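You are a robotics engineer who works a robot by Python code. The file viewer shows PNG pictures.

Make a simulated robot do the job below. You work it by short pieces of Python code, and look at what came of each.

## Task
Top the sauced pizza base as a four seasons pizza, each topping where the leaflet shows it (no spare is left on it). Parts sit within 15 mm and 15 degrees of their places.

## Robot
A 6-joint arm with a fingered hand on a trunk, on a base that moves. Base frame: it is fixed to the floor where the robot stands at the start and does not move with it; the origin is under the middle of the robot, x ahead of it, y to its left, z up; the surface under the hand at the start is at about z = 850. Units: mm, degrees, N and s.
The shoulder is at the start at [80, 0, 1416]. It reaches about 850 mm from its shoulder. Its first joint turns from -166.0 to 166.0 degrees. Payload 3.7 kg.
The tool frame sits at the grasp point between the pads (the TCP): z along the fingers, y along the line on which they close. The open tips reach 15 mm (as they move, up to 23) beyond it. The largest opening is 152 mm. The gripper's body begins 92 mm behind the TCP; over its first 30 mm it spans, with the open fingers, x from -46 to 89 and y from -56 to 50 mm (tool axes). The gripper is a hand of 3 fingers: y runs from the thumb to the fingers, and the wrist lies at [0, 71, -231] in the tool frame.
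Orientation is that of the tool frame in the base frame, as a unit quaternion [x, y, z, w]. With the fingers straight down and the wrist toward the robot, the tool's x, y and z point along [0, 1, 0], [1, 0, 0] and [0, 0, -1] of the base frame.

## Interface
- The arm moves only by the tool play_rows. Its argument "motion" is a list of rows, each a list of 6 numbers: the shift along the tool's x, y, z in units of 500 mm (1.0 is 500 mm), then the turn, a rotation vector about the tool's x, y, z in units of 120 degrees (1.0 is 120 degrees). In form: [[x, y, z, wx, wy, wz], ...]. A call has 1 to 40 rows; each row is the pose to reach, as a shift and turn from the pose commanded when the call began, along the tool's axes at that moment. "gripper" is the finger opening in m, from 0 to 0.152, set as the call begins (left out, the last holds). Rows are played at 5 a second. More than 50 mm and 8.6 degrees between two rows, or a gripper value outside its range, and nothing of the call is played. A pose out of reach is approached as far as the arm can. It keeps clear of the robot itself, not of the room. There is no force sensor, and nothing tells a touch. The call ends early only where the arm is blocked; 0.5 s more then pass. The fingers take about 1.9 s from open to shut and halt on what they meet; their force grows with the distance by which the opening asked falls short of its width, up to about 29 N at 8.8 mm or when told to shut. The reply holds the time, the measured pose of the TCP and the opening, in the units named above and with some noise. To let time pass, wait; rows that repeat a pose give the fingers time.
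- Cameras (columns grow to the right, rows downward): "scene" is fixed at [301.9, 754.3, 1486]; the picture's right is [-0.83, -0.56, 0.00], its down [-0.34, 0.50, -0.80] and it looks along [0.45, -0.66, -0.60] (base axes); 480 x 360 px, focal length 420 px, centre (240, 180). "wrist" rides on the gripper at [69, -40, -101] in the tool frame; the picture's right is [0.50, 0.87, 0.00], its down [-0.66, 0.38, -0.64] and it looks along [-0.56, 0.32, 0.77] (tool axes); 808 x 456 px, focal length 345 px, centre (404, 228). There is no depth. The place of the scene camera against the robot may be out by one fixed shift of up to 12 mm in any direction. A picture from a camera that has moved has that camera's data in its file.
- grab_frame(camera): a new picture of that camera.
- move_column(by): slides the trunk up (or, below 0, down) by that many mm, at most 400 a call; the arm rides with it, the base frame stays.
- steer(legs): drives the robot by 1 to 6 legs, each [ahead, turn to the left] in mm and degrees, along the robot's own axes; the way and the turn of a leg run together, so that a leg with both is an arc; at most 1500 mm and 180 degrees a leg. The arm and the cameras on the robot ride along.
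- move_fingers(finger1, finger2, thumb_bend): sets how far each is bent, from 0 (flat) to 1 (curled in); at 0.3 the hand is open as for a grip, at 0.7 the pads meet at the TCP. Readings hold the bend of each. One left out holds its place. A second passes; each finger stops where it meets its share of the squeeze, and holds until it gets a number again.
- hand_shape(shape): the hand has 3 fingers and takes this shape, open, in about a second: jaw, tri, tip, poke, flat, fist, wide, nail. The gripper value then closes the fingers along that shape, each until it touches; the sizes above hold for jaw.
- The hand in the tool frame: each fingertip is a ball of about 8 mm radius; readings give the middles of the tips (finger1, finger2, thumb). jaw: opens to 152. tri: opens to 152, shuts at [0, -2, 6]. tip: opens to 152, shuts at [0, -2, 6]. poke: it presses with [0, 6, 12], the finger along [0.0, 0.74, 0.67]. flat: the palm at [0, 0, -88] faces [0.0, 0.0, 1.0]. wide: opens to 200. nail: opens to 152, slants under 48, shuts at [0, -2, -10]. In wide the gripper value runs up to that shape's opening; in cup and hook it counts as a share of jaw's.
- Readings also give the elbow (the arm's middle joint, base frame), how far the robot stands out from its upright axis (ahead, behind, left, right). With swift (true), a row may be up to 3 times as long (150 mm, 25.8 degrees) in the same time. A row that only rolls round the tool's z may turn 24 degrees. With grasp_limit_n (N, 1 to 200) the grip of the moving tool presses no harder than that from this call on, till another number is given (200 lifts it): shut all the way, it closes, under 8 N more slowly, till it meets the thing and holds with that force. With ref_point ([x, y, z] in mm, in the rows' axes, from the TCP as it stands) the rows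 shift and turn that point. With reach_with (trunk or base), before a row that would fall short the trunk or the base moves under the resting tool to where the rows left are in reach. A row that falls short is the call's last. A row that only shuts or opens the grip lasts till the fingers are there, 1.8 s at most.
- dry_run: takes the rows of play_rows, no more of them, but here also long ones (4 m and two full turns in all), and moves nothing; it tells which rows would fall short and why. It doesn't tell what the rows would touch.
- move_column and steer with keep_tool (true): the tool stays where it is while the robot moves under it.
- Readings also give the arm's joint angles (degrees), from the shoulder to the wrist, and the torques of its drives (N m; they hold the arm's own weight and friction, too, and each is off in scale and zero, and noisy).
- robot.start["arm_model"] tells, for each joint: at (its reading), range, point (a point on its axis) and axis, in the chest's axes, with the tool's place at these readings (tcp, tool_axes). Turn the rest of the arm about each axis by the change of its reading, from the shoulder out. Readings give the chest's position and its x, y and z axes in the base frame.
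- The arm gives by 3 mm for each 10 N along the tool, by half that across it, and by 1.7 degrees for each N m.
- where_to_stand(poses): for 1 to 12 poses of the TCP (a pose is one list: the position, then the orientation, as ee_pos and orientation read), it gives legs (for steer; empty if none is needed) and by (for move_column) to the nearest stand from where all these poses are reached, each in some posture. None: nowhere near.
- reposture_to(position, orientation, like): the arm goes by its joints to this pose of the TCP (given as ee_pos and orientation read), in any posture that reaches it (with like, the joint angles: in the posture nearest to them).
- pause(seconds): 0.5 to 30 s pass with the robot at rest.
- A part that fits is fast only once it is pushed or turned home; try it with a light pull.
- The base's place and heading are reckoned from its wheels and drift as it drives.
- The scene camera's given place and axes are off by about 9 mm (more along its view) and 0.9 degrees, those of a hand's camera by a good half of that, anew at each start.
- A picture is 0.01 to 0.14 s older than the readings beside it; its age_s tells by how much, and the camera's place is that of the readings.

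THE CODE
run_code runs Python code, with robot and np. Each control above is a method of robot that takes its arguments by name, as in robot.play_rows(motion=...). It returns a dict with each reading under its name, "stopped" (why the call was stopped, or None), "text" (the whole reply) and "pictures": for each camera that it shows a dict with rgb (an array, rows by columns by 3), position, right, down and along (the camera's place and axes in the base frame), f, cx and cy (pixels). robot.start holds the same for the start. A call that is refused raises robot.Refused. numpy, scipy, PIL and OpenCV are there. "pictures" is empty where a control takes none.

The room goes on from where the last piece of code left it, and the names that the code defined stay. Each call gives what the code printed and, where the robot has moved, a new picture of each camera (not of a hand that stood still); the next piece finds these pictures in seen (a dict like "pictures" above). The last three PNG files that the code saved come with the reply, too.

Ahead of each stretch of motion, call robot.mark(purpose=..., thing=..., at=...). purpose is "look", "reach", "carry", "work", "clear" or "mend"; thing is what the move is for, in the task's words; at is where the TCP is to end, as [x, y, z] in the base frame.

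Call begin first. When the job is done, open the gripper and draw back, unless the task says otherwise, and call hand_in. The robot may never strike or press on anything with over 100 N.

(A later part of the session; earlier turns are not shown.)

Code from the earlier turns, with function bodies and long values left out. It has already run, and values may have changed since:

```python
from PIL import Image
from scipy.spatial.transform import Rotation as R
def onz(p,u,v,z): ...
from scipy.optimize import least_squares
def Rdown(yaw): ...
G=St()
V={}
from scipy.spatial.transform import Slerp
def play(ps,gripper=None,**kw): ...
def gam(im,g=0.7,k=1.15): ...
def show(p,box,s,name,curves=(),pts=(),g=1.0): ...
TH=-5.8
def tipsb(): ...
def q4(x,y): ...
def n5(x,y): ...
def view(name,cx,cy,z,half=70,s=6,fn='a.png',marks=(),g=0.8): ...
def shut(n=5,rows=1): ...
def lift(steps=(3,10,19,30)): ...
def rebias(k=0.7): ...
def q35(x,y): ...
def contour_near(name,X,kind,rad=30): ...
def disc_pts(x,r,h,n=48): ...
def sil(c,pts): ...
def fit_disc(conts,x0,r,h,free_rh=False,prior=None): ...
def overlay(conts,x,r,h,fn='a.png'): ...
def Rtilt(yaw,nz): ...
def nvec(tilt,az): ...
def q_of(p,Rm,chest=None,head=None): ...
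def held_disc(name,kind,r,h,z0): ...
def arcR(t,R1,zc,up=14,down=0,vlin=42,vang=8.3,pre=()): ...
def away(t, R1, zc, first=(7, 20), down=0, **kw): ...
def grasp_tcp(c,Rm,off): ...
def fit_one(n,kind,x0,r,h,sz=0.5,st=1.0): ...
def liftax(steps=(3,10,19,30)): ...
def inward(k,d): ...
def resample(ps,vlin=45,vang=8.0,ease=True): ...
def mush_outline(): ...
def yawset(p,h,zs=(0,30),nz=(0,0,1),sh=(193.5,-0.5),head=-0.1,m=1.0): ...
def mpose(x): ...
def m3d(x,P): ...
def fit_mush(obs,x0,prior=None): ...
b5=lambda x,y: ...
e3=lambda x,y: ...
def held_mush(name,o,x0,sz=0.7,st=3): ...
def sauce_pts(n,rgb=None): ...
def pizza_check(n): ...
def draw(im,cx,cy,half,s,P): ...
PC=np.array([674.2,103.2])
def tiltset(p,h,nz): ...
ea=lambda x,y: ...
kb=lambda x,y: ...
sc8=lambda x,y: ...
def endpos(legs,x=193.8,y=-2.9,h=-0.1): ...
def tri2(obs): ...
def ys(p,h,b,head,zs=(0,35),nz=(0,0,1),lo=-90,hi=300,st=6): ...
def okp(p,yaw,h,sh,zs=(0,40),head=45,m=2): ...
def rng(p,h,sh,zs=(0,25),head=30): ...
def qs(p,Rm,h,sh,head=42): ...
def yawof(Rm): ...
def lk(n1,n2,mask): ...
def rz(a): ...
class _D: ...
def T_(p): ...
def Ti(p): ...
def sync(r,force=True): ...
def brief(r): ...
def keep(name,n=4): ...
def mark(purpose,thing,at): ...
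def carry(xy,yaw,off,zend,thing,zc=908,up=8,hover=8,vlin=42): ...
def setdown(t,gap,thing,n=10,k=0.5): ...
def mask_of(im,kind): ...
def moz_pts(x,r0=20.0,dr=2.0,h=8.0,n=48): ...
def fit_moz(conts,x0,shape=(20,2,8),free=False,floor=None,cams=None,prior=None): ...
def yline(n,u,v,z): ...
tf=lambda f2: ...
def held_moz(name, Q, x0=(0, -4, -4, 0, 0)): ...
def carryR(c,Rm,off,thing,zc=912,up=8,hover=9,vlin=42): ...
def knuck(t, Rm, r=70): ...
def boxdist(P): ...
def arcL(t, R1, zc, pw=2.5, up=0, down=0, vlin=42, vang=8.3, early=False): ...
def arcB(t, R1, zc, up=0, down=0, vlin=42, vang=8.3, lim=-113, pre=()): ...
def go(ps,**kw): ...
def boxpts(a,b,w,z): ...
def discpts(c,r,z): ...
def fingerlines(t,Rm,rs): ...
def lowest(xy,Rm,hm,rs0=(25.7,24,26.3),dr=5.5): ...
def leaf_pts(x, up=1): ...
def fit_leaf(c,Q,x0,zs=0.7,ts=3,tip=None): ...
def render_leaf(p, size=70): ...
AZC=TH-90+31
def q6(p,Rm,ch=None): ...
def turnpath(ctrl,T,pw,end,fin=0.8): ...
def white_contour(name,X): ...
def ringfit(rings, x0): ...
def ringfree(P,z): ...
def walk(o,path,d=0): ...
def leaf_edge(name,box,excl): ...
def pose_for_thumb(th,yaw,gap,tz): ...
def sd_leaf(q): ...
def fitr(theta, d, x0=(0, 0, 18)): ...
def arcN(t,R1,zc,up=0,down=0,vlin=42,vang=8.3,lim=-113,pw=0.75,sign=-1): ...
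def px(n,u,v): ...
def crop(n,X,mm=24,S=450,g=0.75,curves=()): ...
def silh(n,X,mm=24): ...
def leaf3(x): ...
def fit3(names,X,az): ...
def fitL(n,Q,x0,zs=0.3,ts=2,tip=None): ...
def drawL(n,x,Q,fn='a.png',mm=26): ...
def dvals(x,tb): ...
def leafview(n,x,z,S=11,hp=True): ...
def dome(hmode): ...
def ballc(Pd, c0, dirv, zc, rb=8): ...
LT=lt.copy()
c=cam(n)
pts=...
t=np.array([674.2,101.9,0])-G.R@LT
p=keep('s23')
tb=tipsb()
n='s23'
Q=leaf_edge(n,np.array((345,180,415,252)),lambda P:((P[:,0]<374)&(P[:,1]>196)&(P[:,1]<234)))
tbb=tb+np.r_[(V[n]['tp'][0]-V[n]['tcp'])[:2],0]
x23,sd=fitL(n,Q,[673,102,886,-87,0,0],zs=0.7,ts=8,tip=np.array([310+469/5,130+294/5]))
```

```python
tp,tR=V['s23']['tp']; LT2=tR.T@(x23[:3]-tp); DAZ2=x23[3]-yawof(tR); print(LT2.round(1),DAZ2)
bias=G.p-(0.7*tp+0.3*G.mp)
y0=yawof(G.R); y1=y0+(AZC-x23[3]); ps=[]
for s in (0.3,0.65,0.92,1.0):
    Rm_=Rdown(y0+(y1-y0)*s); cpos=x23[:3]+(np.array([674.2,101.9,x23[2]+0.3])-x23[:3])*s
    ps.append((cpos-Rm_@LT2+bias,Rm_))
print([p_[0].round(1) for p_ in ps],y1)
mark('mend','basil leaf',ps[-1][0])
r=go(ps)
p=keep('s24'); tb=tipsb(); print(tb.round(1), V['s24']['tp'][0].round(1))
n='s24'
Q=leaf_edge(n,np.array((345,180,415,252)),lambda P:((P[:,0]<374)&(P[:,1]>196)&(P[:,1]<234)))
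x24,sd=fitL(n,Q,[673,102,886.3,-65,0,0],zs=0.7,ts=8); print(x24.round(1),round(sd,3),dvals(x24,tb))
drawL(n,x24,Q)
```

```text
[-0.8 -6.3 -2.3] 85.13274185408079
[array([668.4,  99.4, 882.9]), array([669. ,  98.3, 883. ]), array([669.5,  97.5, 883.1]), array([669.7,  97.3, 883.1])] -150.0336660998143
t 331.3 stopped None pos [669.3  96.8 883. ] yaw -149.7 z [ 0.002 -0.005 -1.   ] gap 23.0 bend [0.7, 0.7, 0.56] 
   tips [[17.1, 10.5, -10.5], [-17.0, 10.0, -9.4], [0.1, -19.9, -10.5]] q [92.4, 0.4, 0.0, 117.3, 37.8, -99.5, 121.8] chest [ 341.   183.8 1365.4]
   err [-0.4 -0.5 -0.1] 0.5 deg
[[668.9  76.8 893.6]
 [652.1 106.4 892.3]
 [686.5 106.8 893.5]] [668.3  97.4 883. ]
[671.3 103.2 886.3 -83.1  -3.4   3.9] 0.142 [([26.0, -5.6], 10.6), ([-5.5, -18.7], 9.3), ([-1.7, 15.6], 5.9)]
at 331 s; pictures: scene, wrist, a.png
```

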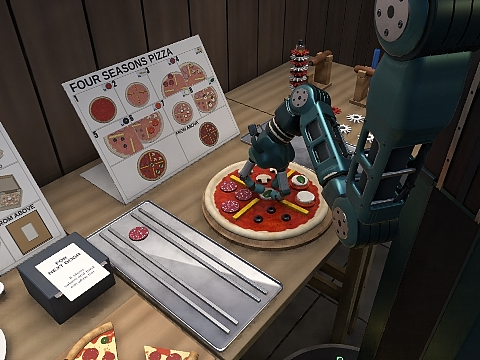

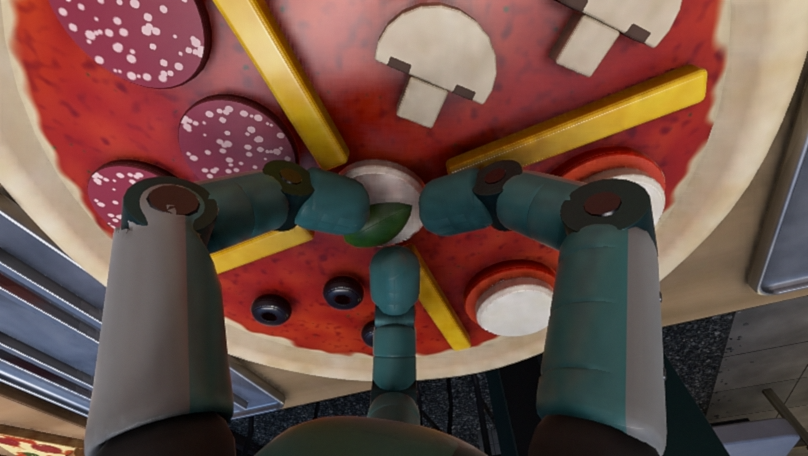

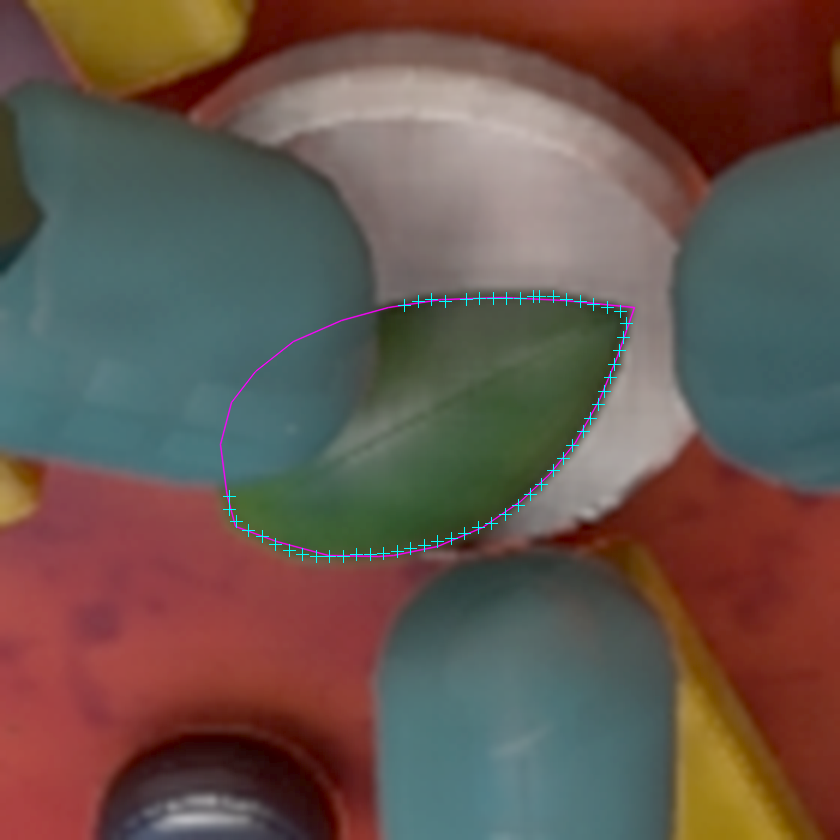

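```python
n='s24'
for z0 in (881,882.5,884):
    xx,sd=fitL(n,Q,[671,103,z0,-85,0,0],zs=0.2,ts=8); print(xx.round(1),round(sd,3),dvals(xx,tb))
ims=[]
for n in ['s21','s23','s24']:
    im=np.array(Image.fromarray(V[n]['rgb']).crop((300,90,500,290)).resize((600,600),Image.LANCZOS)); ims.append(gam(im,0.65,1.0))
Image.fromarray(np.hstack(ims)).save('a.png')
ims=[view(n,674,102,882,half=50,s=6,fn=None,marks=[(674.3,101.5,17.5)]) for n in ['s21','s23','s24']]
Image.fromarray(np.hstack(ims)).save('b.png')
```

```text
[667.7 105.5 881.  -87.    1.7   1. ] 0.162 [([28.8, -0.3], 11.6), ([-1.8, -15.6], 5.9), ([-0.3, 18.8], 9.4)]
[668.7 104.9 882.5 -85.9   0.2   1.8] 0.151 [([28.0, -1.9], 11.1), ([-2.8, -16.5], 6.8), ([-0.6, 17.9], 8.4)]
[669.8 104.2 884.  -84.9  -1.3   2.5] 0.144 [([27.3, -3.3], 10.7), ([-3.8, -17.4], 7.8), ([-1.0, 16.9], 7.4)]
at 331 s; pictures: a.png, b.png
```

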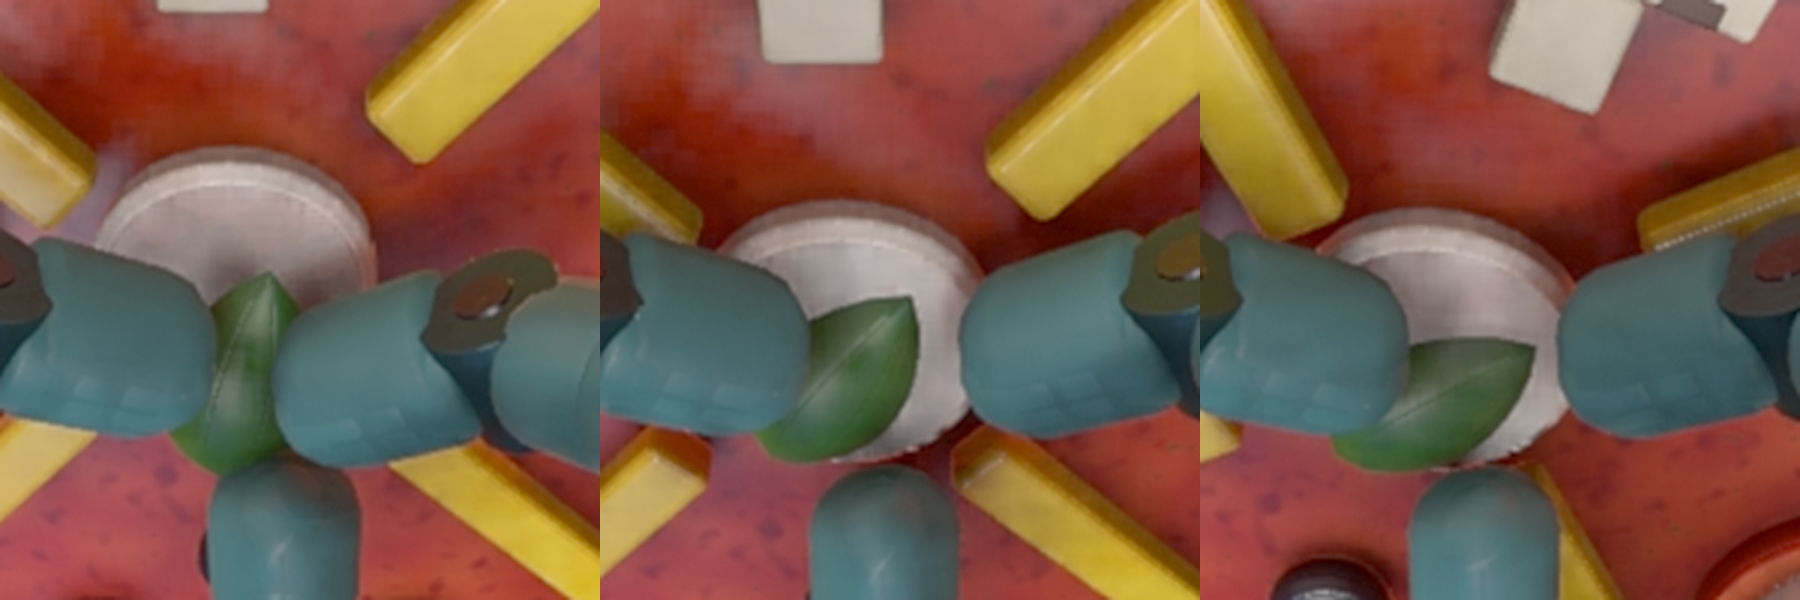

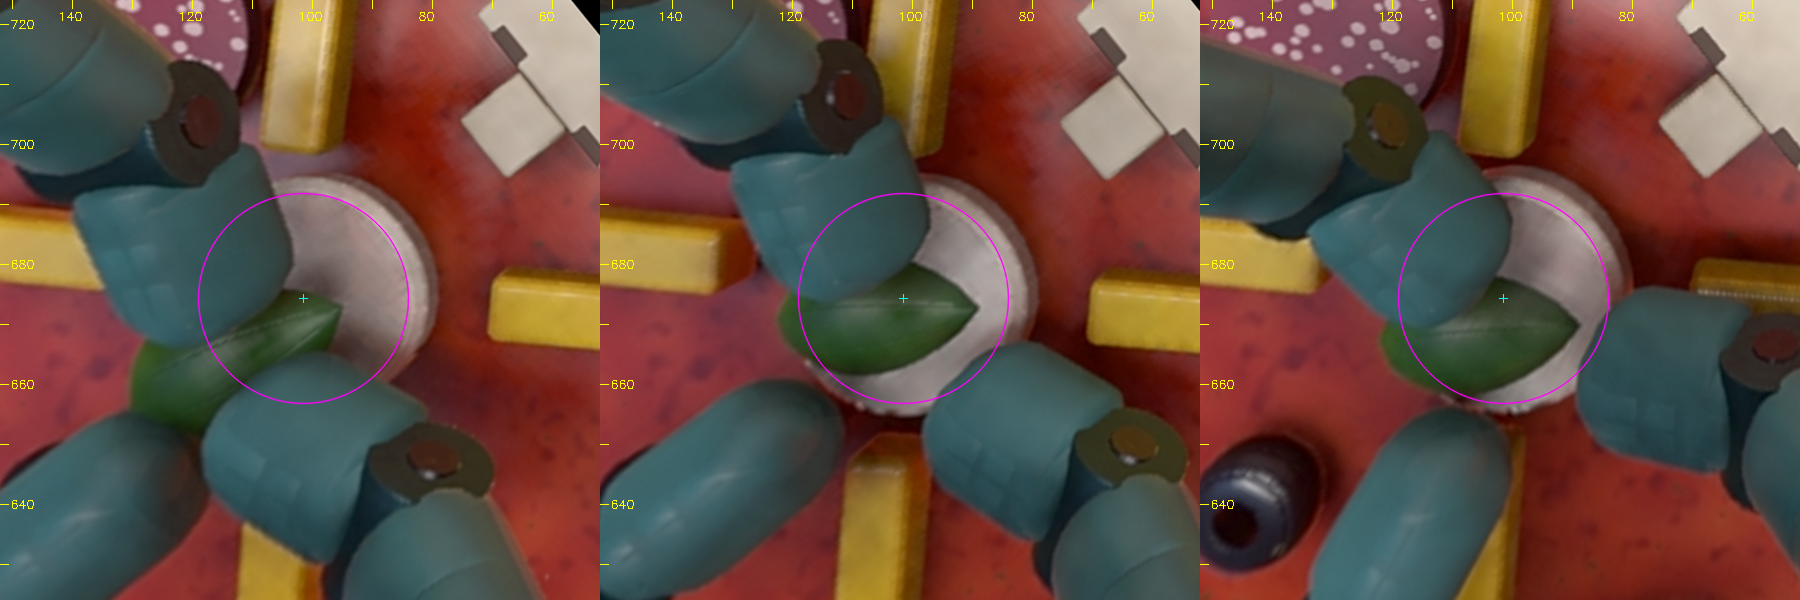

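```python
bias=G.p-(0.6*V['s24']['tp'][0]+0.4*G.mp)
Rn=Rtilt(-150,nvec(2.5,-90)); F1=np.array([26.0,15.0,-10.0])
def f1pose(xy,z): return (np.r_[xy,z]-Rn@F1+bias,Rn)
Rs=Slerp([0,1],R.from_matrix([G.R,Rn]))
a=f1pose([656.5,86.5],893.6)[0]; p0=G.p.copy()
ps=[(p0+[0,0,1.2],Rs(0.3).as_matrix()),(p0+(a-p0)*[0.55,0.35,1],Rs(0.8).as_matrix()),(p0+(a-p0)*[1,0.85,1],Rn),f1pose([656.7,86.9],892.6),f1pose([659.5,87.1],892.4),f1pose([662,87.3],892.4),f1pose([663.5,87.4],892.4)]
for p_ in ps: print(p_[0].round(1),q_of(*p_))
mark('mend','basil leaf',ps[-1][0])
r=go(ps,gripper=44)
p=keep('s25'); tb=tipsb(); print(tb.round(1), V['s25']['tp'][0].round(1))
view('s25',674,102,882,half=50,s=8,fn='a.png',marks=[(674.3,101.5,17.5)]+[(t_[0],t_[1],5) for t_ in tb])
```

```text
[669.7  97.3 884.3] [93.0, 1.0, 117.0, 39.0, -100.0, 122.0]
[663.  104.2 885. ] [93.0, -0.0, 118.0, 40.0, -100.0, 123.0]
[657.5 114.1 885. ] [93.0, -2.0, 119.0, 40.0, -100.0, 124.0]
[657.7 117.5 884. ] [92.0, -2.0, 120.0, 40.0, -100.0, 124.0]
[660.5 117.7 883.8] [92.0, -2.0, 119.0, 40.0, -100.0, 124.0]
[663.  117.9 883.8] [92.0, -1.0, 119.0, 39.0, -99.0, 124.0]
[664.5 118.  883.8] [91.0, -1.0, 119.0, 39.0, -99.0, 125.0]
t 333.1 stopped None pos [663.4 118.2 883.4] yaw -149.8 z [ 0.002  0.045 -0.999] gap 42.7 bend [0.63, 0.63, 0.5] 
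   tips [[25.8, 14.5, -10.8], [-26.1, 15.2, -10.1], [0.2, -30.5, -10.4]] q [91.7, -1.3, 0.0, 118.9, 39.8, -99.7, 124.3] chest [ 341.   183.7 1365.4]
   err [-1.1  0.2 -0.4] 0.2 deg
[[663.8  88.1 892.9]
 [637.1 132.6 894.1]
 [689.8 132.9 894.5]] [662.9 118.2 883.3]
at 333 s; pictures: scene, wrist, a.png
```

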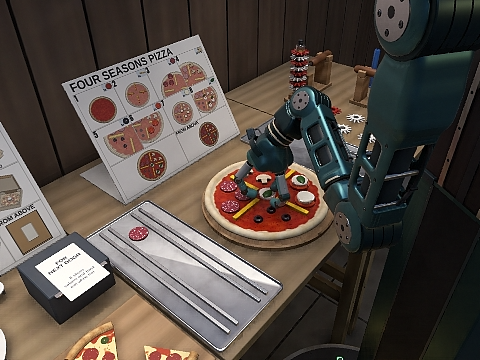

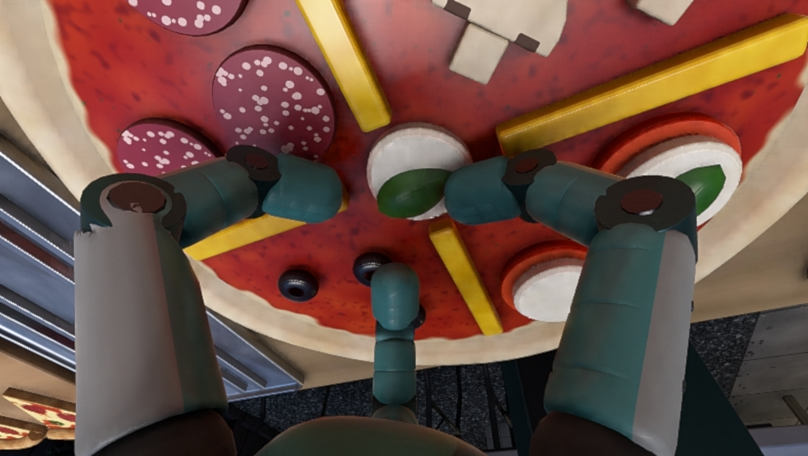

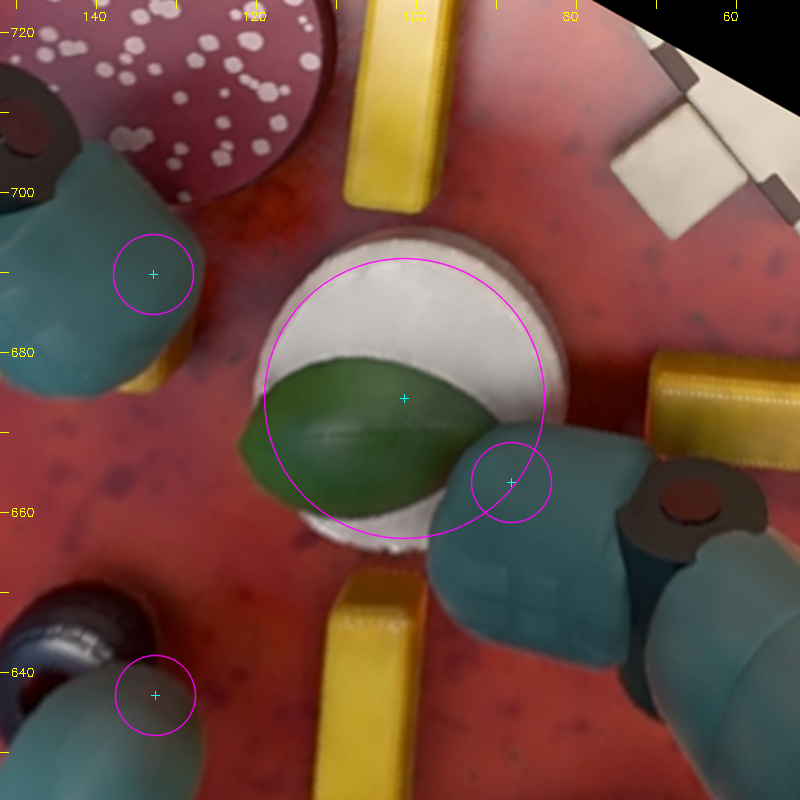

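```python
n='s25'; Q=leaf_edge(n,np.array((368,160,460,228)),lambda P:P[:,0]>443)
x25,sd=fitL(n,Q,[670,105,882.3,-87,0,0],zs=0.2,ts=3); print(x25.round(1),round(sd,3),dvals(x25,tb))
p0=G.p.copy()
r=go([(p0+[2.5,0.7,-0.4],G.R.copy()),(p0+[5,1.0,-0.4],G.R.copy()),(p0+[6,1.0,-0.4],G.R.copy())])
p=keep('s26'); tb=tipsb(); print(tb.round(1), V['s26']['tp'][0].round(1))
n='s26'; Q=leaf_edge(n,np.array((368,160,460,236)),lambda P:P[:,0]>441)
x26,sd=fitL(n,Q,[671,105,882.3,-75,0,0],zs=0.2,ts=3); print(x26.round(1),round(sd,3),dvals(x26,tb))
view('s26',674,102,882,half=50,s=8,fn='a.png',marks=[(674.3,101.5,17.5)]+[(t_[0],t_[1],5) for t_ in tb])
```

```text
[669.6 105.5 882.3 -85.7  -0.6   0.7] 0.147 [([16.8, -7.1], 5.5), ([-29.5, -30.4], 29.9), ([-25.8, 22.2], 21.0)]
t 334.1 stopped None pos [670.4 118.8 883.2] yaw -149.7 z [ 0.005  0.045 -0.999] gap 42.7 bend [0.63, 0.63, 0.5] 
   tips [[25.8, 14.5, -10.8], [-26.1, 15.2, -10.1], [0.2, -30.5, -10.4]] q [90.6, -0.7, 0.0, 118.1, 39.4, -99.0, 124.9] chest [ 340.9  183.8 1365.4]
   err [-0.1 -0.2 -0.2] 0.4 deg
[[670.9  88.7 892.6]
 [644.1 133.2 893.8]
 [696.8 133.5 894.4]] [670.2 119.8 883.6]
[675.7 107.7 882.3 -85.2  -0.3   0.4] 0.117 [([18.4, -6.4], 5.9), ([-28.1, -29.3], 28.2), ([-24.0, 23.2], 20.8)]
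at 334 s; pictures: scene, wrist, a.png
```

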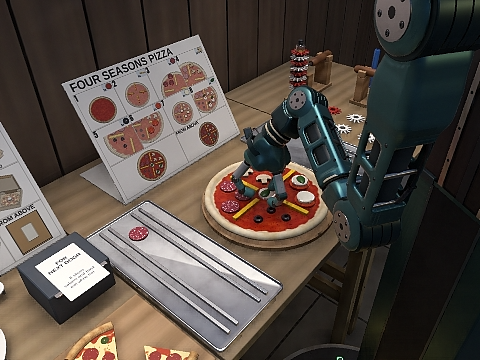

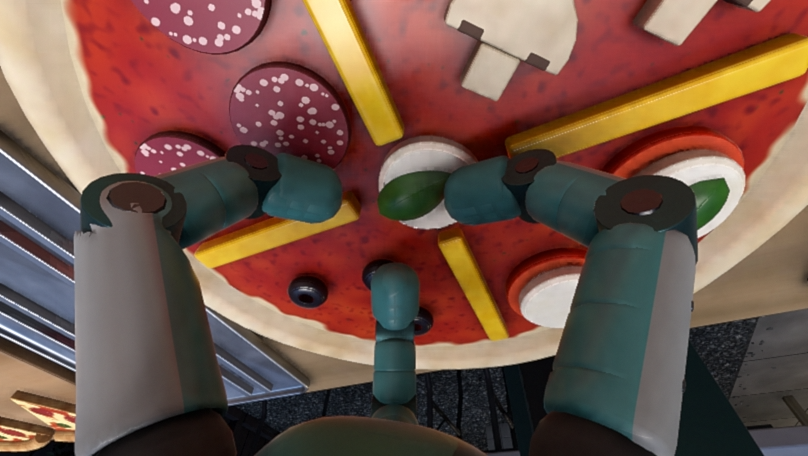

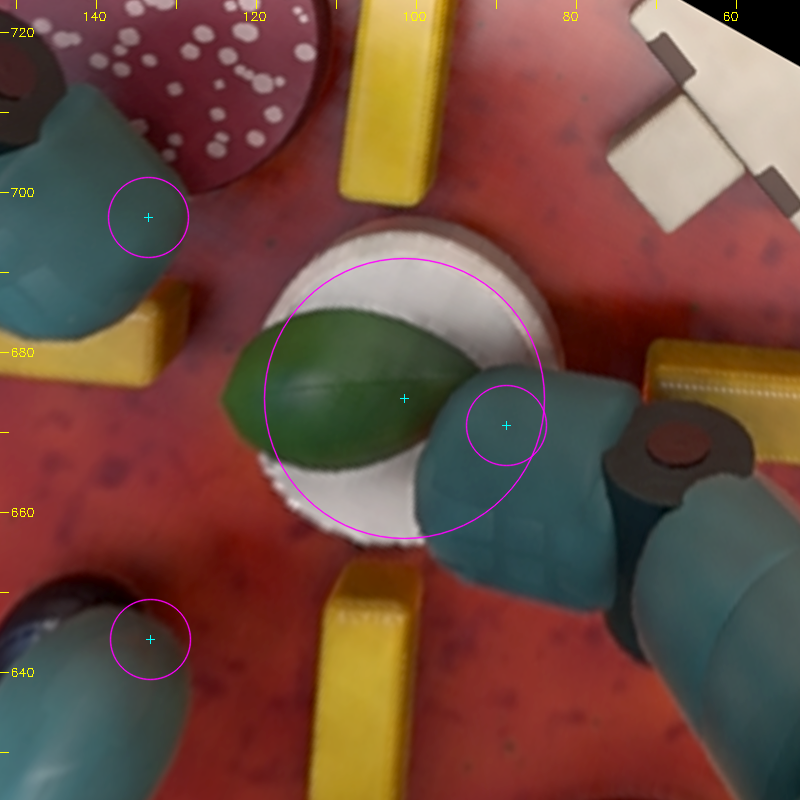

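```python
tp=V['s26']['tp'][0]; off=np.array([0.9,0.6,0])   # this view's pose reading is about 1 mm off, judged by the cheese outline
bias=G.p-(0.5*(tp-off)+0.5*G.mp)
Lc=x26[:2]-off[:2]; az0=x26[3]
TB=np.array([0.0,-30.0,-10.2])
def rot2(a): a=np.radians(a); return np.array([[np.cos(a),-np.sin(a)],[np.sin(a),np.cos(a)]])
def thpose(xy,z,yaw):
    Rm_=Rtilt(yaw,nvec(3.2,yaw+180)); return (np.r_[xy,z]-Rm_@TB+bias,Rm_)
rel=rot2(az0)@np.array([-14.6,13.0])   # thumb centre at touch, from the leaf's middle
print(Lc,rel,sd_leaf(np.array([-14.6,13.0])/[1.03,0.97]))
ps=[]
a=thpose(Lc+rel+rot2(40)@[3,0],893.3,-150); p0=G.p.copy(); Rs=Slerp([0,1],R.from_matrix([G.R,a[1]]))
ps.append((p0+(a[0]-p0)*[0.45,0.45,0]+[0,0,1.2],Rs(0.5).as_matrix())); ps.append(a)
ps.append(thpose(Lc+rel,892.7,-150))
for s in (0.25,0.5,0.75,0.95,1):
    ps.append(thpose(Lc+s*np.array([-3.4,-5.2])+rot2(21*s)@rel,892.7,-150+21*s))
for p_ in ps: print(p_[0].round(1),q_of(*p_),[(p_[0]-bias+p_[1]@np.array(v)).round(1).tolist() for v in ([26,15,-10],[-26,15,-10],TB)])
mark('mend','basil leaf',ps[-1][0])
r=go(ps)
p=keep('s27'); tb=tipsb(); print(tb.round(1), V['s27']['tp'][0].round(1))
view('s27',674,102,882,half=50,s=8,fn='a.png',marks=[(674.3,101.5,17.5)]+[(t_[0],t_[1],5) for t_ in tb])
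```

```text
[674.79626323 107.0500064 ] [11.72274219 15.64408244] 6.880071356150125
[667.1 114.6 884.6] [90.0, -1.0, 119.0, 36.0, -99.0, 125.0] [[666.8, 84.6, 894.4], [640.8, 129.6, 895.3], [692.7, 129.6, 894.3]]
[663.  109.3 884.8] [89.0, -0.0, 119.0, 34.0, -100.0, 125.0] [[662.9, 79.6, 895.6], [636.9, 124.7, 895.6], [688.8, 124.6, 893.3]]
[660.7 107.4 884.2] [90.0, -1.0, 119.0, 34.0, -100.0, 125.0] [[660.6, 77.7, 895.0], [634.6, 122.7, 895.0], [686.5, 122.7, 892.7]]
[659.9 104.7 884.2] [90.0, 0.0, 118.0, 36.0, -103.0, 120.0] [[662.5, 75.2, 895.0], [632.5, 117.7, 895.0], [684.2, 122.4, 892.7]]
[659.2 102.1 884.2] [91.0, 1.0, 117.0, 38.0, -106.0, 116.0] [[664.5, 73.0, 895.0], [630.7, 112.6, 895.0], [681.8, 122.0, 892.7]]
[658.6  99.5 884.2] [92.0, 2.0, 116.0, 39.0, -110.0, 111.0] [[666.5, 71.1, 895.0], [629.3, 107.3, 895.0], [679.3, 121.4, 892.7]]
[658.2  97.4 884.2] [92.0, 3.0, 115.0, 40.0, -112.0, 108.0] [[668.2, 69.7, 895.0], [628.4, 103.1, 895.0], [677.2, 120.8, 892.7]]
[658.1  96.9 884.2] [92.0, 3.0, 114.0, 40.0, -113.0, 107.0] [[668.7, 69.4, 895.0], [628.2, 102.1, 895.0], [676.7, 120.7, 892.7]]
t 336.1 stopped None pos [658.3  96.8 884.4] yaw -129.1 z [-0.028 -0.045 -0.999] gap 42.7 bend [0.63, 0.63, 0.5] 
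   tips [[25.8, 14.5, -10.8], [-26.1, 15.2, -10.1], [0.2, -30.5, -10.4]] q [92.3, 3.4, 0.0, 115.0, 40.7, -112.8, 106.9] chest [ 341.1  183.7 1365.4]
   err [ 0.2 -0.1  0.2] 0.4 deg
[[669.5  69.8 896.1]
 [628.8 101.9 895.1]
 [678.  120.8 893.2]] [658.1  96.8 885. ]
at 336 s; pictures: scene, wrist, a.png
```

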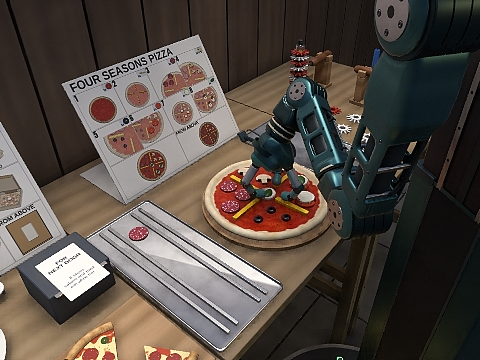

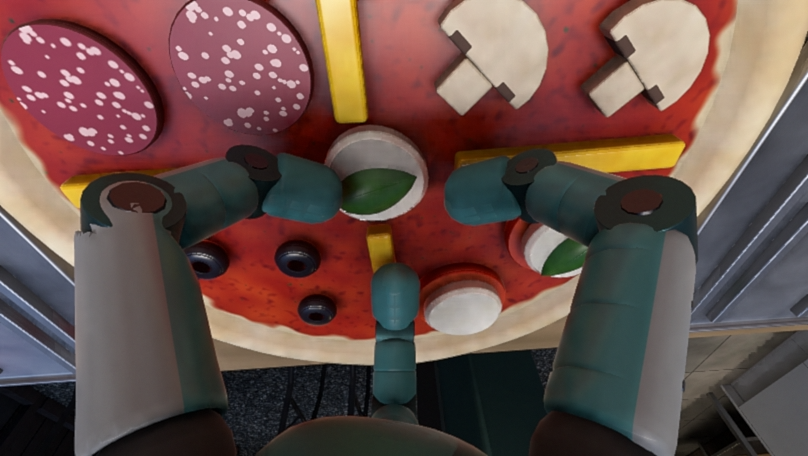

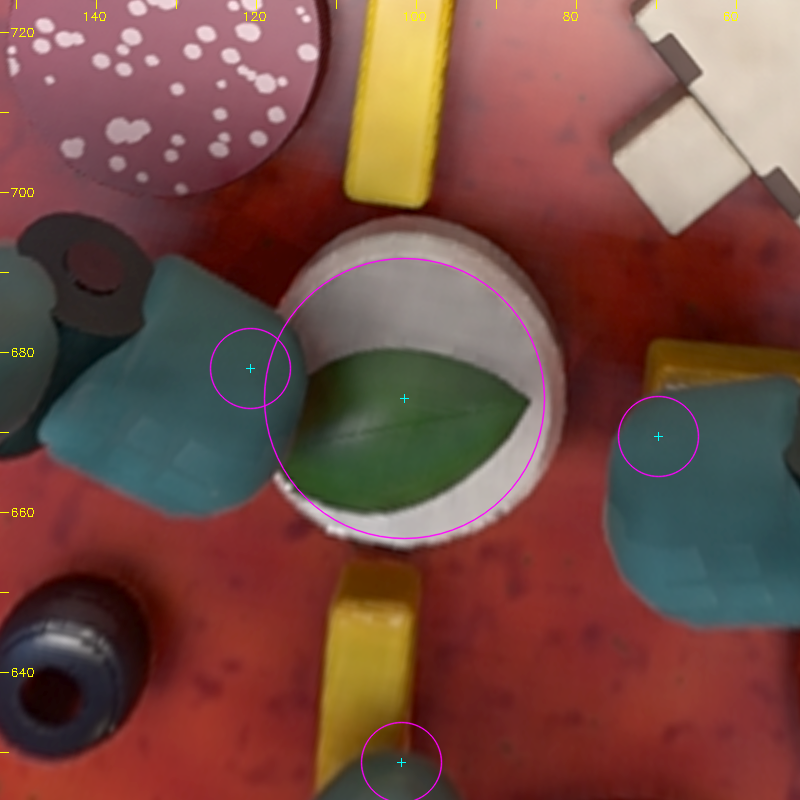

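```python
n='s27'; Q=leaf_edge(n,np.array((330,158,426,226)),lambda P:P[:,0]<346)
x27,sd=fitL(n,Q,[671,102,882.3,-75,0,0],zs=0.2,ts=3); print(x27.round(1),round(sd,3),dvals(x27,tb))
drawL(n,x27,Q)
```

```text
[670.7 101.7 882.3 -78.7   0.2   0.2] 0.131 [([31.1, -7.4], 15.8), ([-8.4, -41.1], 32.6), ([-17.3, 10.8], 6.8)]
at 336 s; pictures: a.png
```

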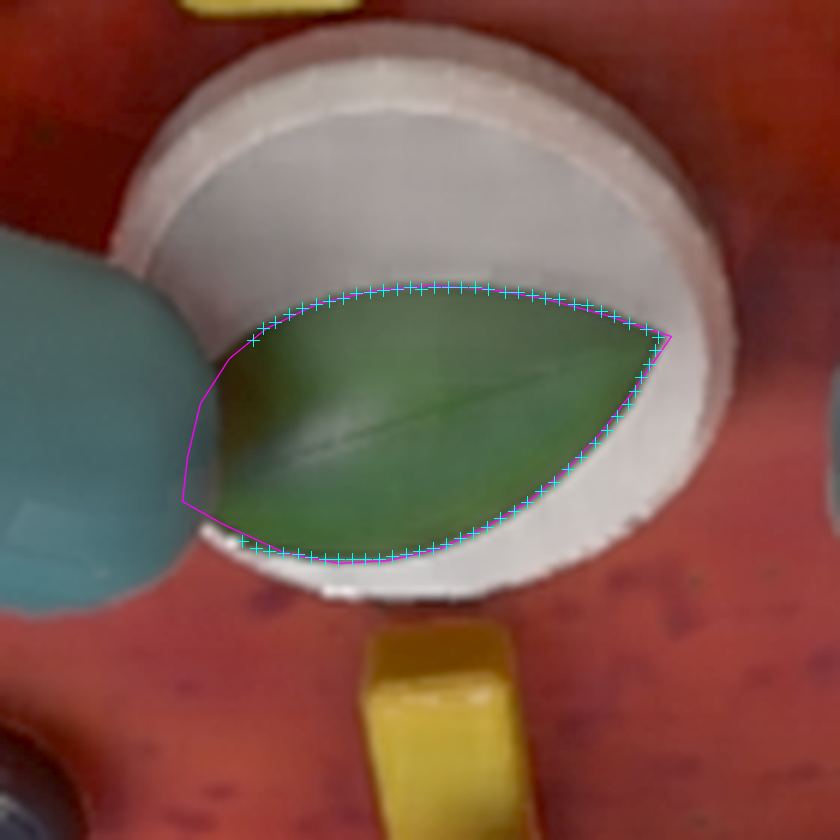

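```python
bias=G.p-(0.5*V['s27']['tp'][0]+0.5*G.mp)
Lc=x27[:2]-[0.4,0]; az0=x27[3]
TB2=np.array([0.4,-41.2,2.0])
def thpose2(xy,z,yaw,tilt=5.5):
    Rm_=Rtilt(yaw,nvec(tilt,yaw+180)); return (np.r_[xy,z]-Rm_@TB2+bias,Rm_)
relL=np.array([-12.3,13.8]); print(sd_leaf(relL/[1.03,0.97]))
S0=Lc+rot2(az0)@relL
a=thpose2(S0,897,-144); p0=G.p.copy(); Rs=Slerp([0,1],R.from_matrix([G.R,a[1]]))
ps=[(p0+(a[0]-p0)*[0.3,0.3,0.55],Rs(0.5).as_matrix()),(p0+(a[0]-p0)*[0.7,0.7,0.95],Rs(0.95).as_matrix()),a]
for p_ in ps: print(p_[0].round(1),q_of(*p_),[(p_[0]-bias+p_[1]@np.array(v)).round(1).tolist() for v in ([26,15,-10],[-26,15,-10],TB)])
mark('mend','basil leaf',thpose2(S0,893,-144)[0])
r=go(ps)
ps=[a,thpose2(S0,895,-144),thpose2(S0,893.1,-144)]
for p_ in ps: print(p_[0].round(1),q_of(*p_),[(p_[0]-bias+p_[1]@np.array(v)).round(1).tolist() for v in ([36,20,2],[-36,20,2],TB2)])
r=go(ps,gripper=66)
p=keep('s28'); tb=tipsb(); print(tb.round(1), V['s28']['tp'][0].round(1))
view('s28',674,102,882,half=50,s=8,fn='a.png',marks=[(674.3,101.5,17.5)]+[(t_[0],t_[1],5) for t_ in tb])
```

```text
6.260945731552802
[655.1  95.7 894.2] [92.0, 3.0, 118.0, 38.0, -111.0, 114.0] [[662.8, 67.0, 905.8], [627.0, 104.7, 905.9], [677.5, 116.7, 902.6]]
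[651.1  94.1 901.5] [92.0, 2.0, 121.0, 36.0, -109.0, 120.0] [[655.5, 64.8, 913.4], [624.4, 106.5, 913.4], [675.9, 112.5, 909.4]]
[648.1  92.9 902.4] [92.0, 2.0, 121.0, 36.0, -109.0, 121.0] [[652.2, 63.6, 914.3], [621.6, 105.7, 914.3], [673.1, 111.0, 910.2]]
t 337.0 stopped None pos [647.   93.7 903.4] yaw -143.7 z [-0.08  -0.054 -0.995] gap 42.7 bend [0.63, 0.63, 0.5] 
   tips [[25.8, 14.5, -10.8], [-26.1, 15.2, -10.1], [0.2, -30.5, -10.4]] q [91.8, 2.2, 0.0, 121.3, 35.9, -110.1, 120.7] chest [ 340.9  183.6 1365.4]
   err [-1.1  0.8  1. ] 0.4 deg
[648.1  92.9 902.4] [92.0, 2.0, 121.0, 36.0, -109.0, 121.0] [[653.1, 51.9, 902.9], [610.8, 110.1, 902.9], [681.4, 116.5, 897.0]]
[648.1  92.9 900.4] [92.0, 2.0, 121.0, 35.0, -109.0, 120.0] [[653.1, 51.9, 900.9], [610.8, 110.1, 900.9], [681.4, 116.5, 895.0]]
[648.1  92.9 898.5] [92.0, 2.0, 120.0, 35.0, -109.0, 120.0] [[653.1, 51.9, 899.0], [610.8, 110.1, 899.0], [681.4, 116.5, 893.1]]
t 338.7 stopped None pos [647.8  94.7 899.2] yaw -144.1 z [-0.08  -0.054 -0.995] gap 66.1 bend [0.53, 0.53, 0.48] 
   tips [[36.3, 21.3, 1.7], [-36.5, 21.6, 2.3], [0.3, -40.9, 1.7]] q [92.0, 1.9, 0.0, 120.9, 35.6, -109.4, 120.5] chest [ 341.   183.8 1365.4]
   err [-0.3  1.8  0.7] 0.2 deg
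[[651.8  52.7 899.5]
 [608.8 111.5 899.1]
 [680.8 118.2 893.6]] [647.9  94.4 900.1]
at 339 s; pictures: scene, wrist, a.png
```

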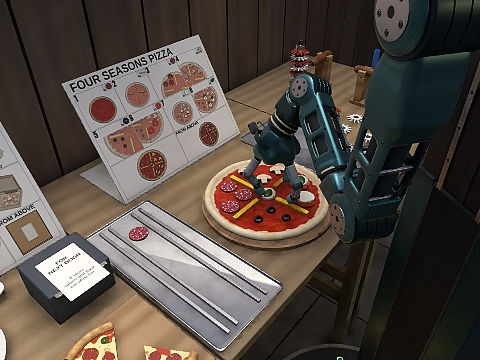

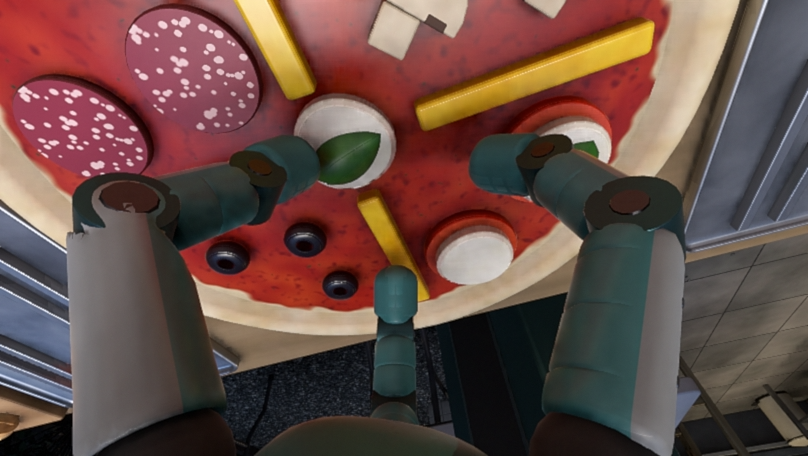

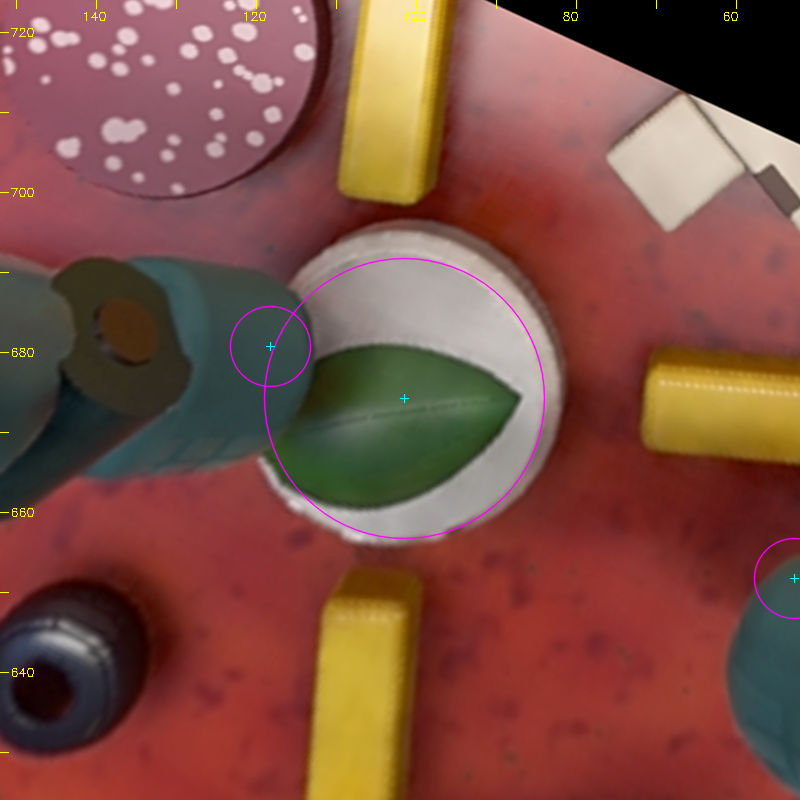

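```python
bias=G.p-(0.5*V['s28']['tp'][0]+0.5*G.mp)
T0=np.array([680.9,118.0]); dv=rot2(-78.7)@np.array([0.12,-1.0])
ps=[thpose2(T0+dv*2,892.9,-144,6.2),thpose2(T0+dv*4.2,892.8,-142.5,6.5),thpose2(T0+dv*6.4,892.9,-139.5,6.5),thpose2(T0+dv*8.4,893.1,-136.5,6.5),thpose2(T0+dv*9,893.2,-136,6.5)]
for p_ in ps: print(p_[0].round(1),q_of(*p_),[(p_[0]-bias+p_[1]@np.array(v)).round(1).tolist() for v in ([36,21,2],[-36,21,2],TB2)])
r=go(ps)
p=keep('s29'); tb=tipsb(); print(tb.round(1), V['s29']['tp'][0].round(1))
view('s29',674,102,882,half=50,s=8,fn='a.png',marks=[(674.3,101.5,17.5)]+[(t_[0],t_[1],5) for t_ in tb])
n='s29'; Q=leaf_edge(n,np.array((305,112,396,190)),lambda P:P[:,0]<323)
x29,sd=fitL(n,Q,[669,102,882.3,-70,0,0],zs=0.2,ts=3); print(x29.round(1),round(sd,3),dvals(x29,tb))
```

```text
[646.1  92.1 898.2] [92.0, 2.0, 121.0, 35.0, -109.0, 120.0] [[649.9, 52.2, 899.6], [607.6, 110.5, 899.6], [679.0, 117.4, 892.9]]
[644.6  90.6 898.3] [92.0, 2.0, 120.0, 35.0, -110.0, 119.0] [[649.5, 50.8, 899.8], [605.7, 107.9, 899.8], [676.9, 116.7, 892.8]]
[643.8  88.2 898.4] [93.0, 2.0, 120.0, 36.0, -112.0, 116.0] [[650.9, 48.8, 899.9], [604.1, 103.5, 899.9], [674.8, 116.0, 892.9]]
[643.3  86.  898.6] [93.0, 3.0, 119.0, 37.0, -113.0, 113.0] [[652.5, 47.0, 900.1], [603.0, 99.2, 900.1], [672.9, 115.4, 893.1]]
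[643.   85.6 898.7] [93.0, 3.0, 119.0, 37.0, -114.0, 113.0] [[652.6, 46.6, 900.2], [602.5, 98.4, 900.2], [672.3, 115.2, 893.2]]
t 339.8 stopped None pos [642.2  85.7 899.2] yaw -136.2 z [-0.08  -0.073 -0.994] gap 66.1 bend [0.53, 0.53, 0.48] 
   tips [[36.3, 21.3, 1.7], [-36.5, 21.6, 2.3], [0.3, -40.9, 1.7]] q [93.5, 3.1, 0.0, 119.4, 37.4, -114.2, 113.0] chest [ 341.   183.7 1365.4]
   err [-0.8  0.1  0.5] 0.4 deg
[[651.9  44.7 899.7]
 [601.2  97.  899.3]
 [671.6 113.5 893.1]] [641.6  85.7 899.5]
[665.6  97.7 882.3 -72.9   1.   -0.4] 0.105 [([46.6, -28.7], 41.4), ([-18.3, -61.8], 55.1), ([-13.4, 10.3], 4.0)]
at 340 s; pictures: scene, wrist, a.png
```

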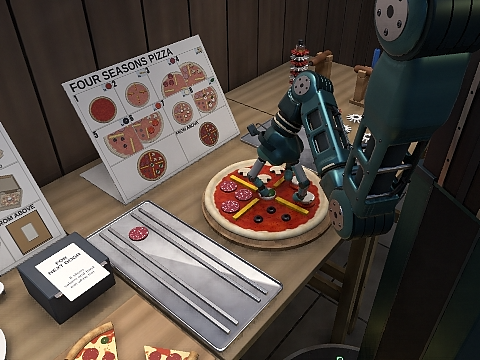

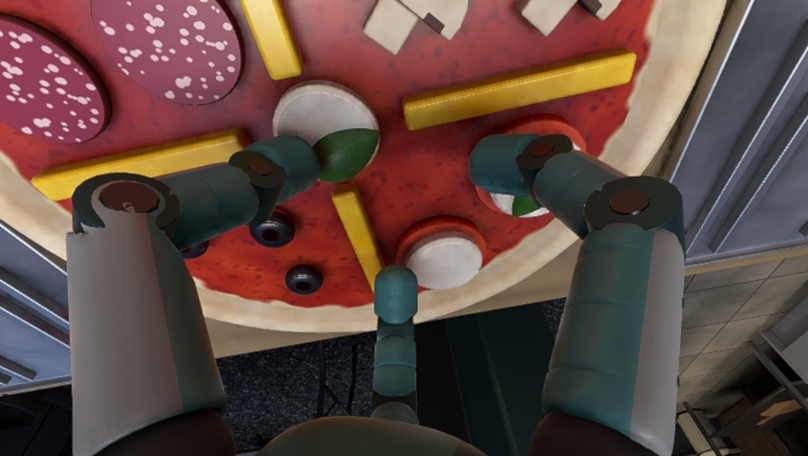

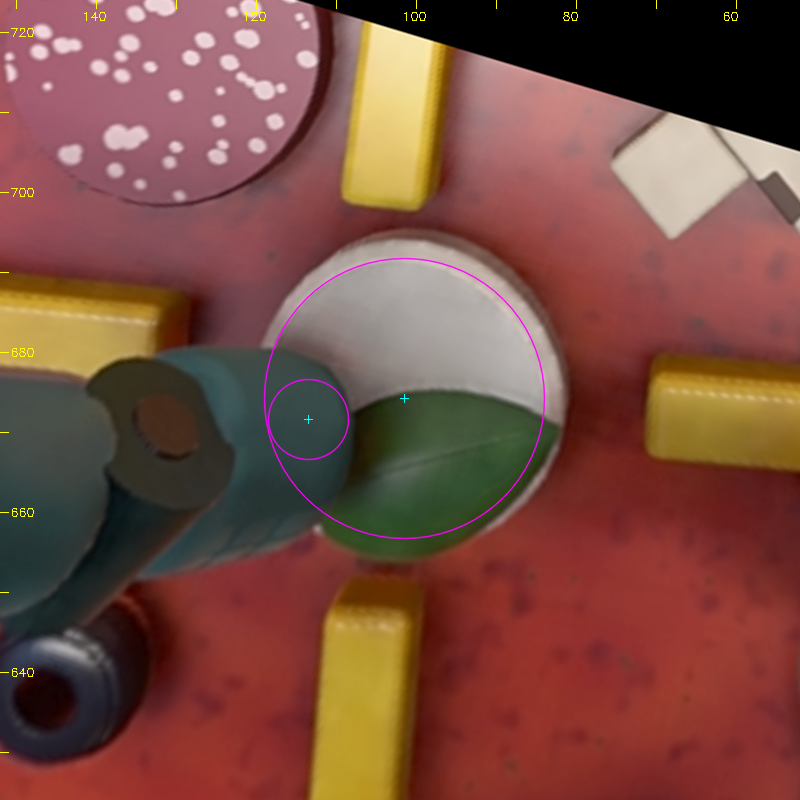

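```python
bias=G.p-(0.5*(V['s29']['tp'][0]+[0.6,0,0])+0.5*G.mp)
Lc=x29[:2]+[0.6,0]; az0=x29[3]
F1b=np.array([36.3,21.3,1.9])
def f1pose2(xy,z,yaw,tilt=3.0):
    Rm_=Rtilt(yaw,nvec(tilt,yaw+60)); return (np.r_[xy,z]-Rm_@F1b+bias,Rm_)
relL=np.array([8.5,-10.8]); print(sd_leaf(relL/[1.03,0.97]))
rel=rot2(az0)@relL; dv=np.array([7.0,4.6]); un=dv/np.linalg.norm(dv)
a=f1pose2(Lc+rel-un*4,894.5,-155); p0=G.p.copy(); Rs=Slerp([0,1],R.from_matrix([G.R,a[1]]))
ps=[(p0+(a[0]-p0)*[0.2,0.2,0]+[0,0,3],Rs(0.25).as_matrix()),(p0+(a[0]-p0)*[0.55,0.55,0.5]+[0,0,3],Rs(0.6).as_matrix()),(p0+(a[0]-p0)*[0.88,0.88,1]+[0,0,1.5],Rs(0.9).as_matrix()),f1pose2(Lc+rel-un*3,893.2,-155)]
ps.append(f1pose2(Lc+rel,892.9,-155))
for s in (0.33,0.66,0.92,1): ps.append(f1pose2(Lc+dv*s+rot2(9*s)@rel,892.9+0.3*s,-155+9*s))
for p_ in ps: print(p_[0].round(1),q_of(*p_),[(p_[0]-bias+p_[1]@np.array(v)).round(1).tolist() for v in ([36,21,2],[-36,21,2],TB2)])
mark('mend','basil leaf',ps[-1][0])
r=go(ps)
p=keep('s30'); tb=tipsb(); print(tb.round(1), V['s30']['tp'][0].round(1))
view('s30',674,102,882,half=50,s=8,fn='a.png',marks=[(674.3,101.5,17.5)]+[(t_[0],t_[1],5) for t_ in tb])
```

```text
3.913339817650505
[646.4  93.6 901.7] [93.0, 2.0, 120.0, 38.0, -111.0, 118.0] [[652.0, 52.5, 901.7], [606.4, 108.3, 902.2], [677.5, 119.4, 897.2]]
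[652.2 107.7 901.3] [92.0, 0.0, 122.0, 38.0, -106.0, 124.0] [[653.1, 66.2, 899.8], [614.3, 126.8, 901.3], [686.3, 129.7, 898.8]]
[657.8 120.9 899.5] [91.0, -2.0, 123.0, 38.0, -101.0, 129.0] [[654.5, 79.6, 896.4], [622.0, 143.7, 899.2], [693.9, 139.4, 898.6]]
[660.7 126.3 896.7] [91.0, -3.0, 123.0, 38.0, -99.0, 131.0] [[656.0, 85.1, 893.1], [625.6, 150.3, 896.4], [697.4, 143.6, 896.4]]
[663.2 127.9 896.4] [90.0, -3.0, 123.0, 38.0, -98.0, 131.0] [[658.5, 86.8, 892.8], [628.1, 151.9, 896.1], [699.9, 145.2, 896.1]]
[663.9 129.2 896.5] [90.0, -2.0, 122.0, 39.0, -100.0, 129.0] [[661.4, 87.9, 892.9], [627.7, 151.4, 896.2], [699.7, 148.4, 896.2]]
[664.7 130.4 896.6] [90.0, -1.0, 122.0, 40.0, -101.0, 127.0] [[664.3, 89.1, 893.0], [627.3, 150.7, 896.3], [699.4, 151.5, 896.3]]
[665.3 131.3 896.6] [90.0, -1.0, 121.0, 41.0, -102.0, 126.0] [[666.6, 90.0, 893.1], [627.1, 150.1, 896.4], [699.1, 153.8, 896.3]]
[665.4 131.6 896.7] [90.0, -1.0, 121.0, 41.0, -103.0, 125.0] [[667.3, 90.3, 893.1], [627.1, 149.9, 896.4], [699.0, 154.5, 896.4]]
t 342.1 stopped None pos [665.1 130.8 897.1] yaw -146.3 z [-0.     0.047 -0.999] gap 66.3 bend [0.54, 0.53, 0.48] 
   tips [[36.3, 21.3, 1.7], [-36.5, 21.6, 2.3], [0.3, -40.9, 1.7]] q [89.6, -0.8, 0.0, 121.6, 40.9, -103.0, 125.4] chest [ 341.   183.8 1365.4]
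   err [-0.4 -0.7  0.4] 0.4 deg
[[667.5  89.  893.4]
 [626.8 149.3 895.7]
 [699.2 153.4 896.5]] [665.1 131.1 897.6]
at 342 s; pictures: scene, wrist, a.png
```

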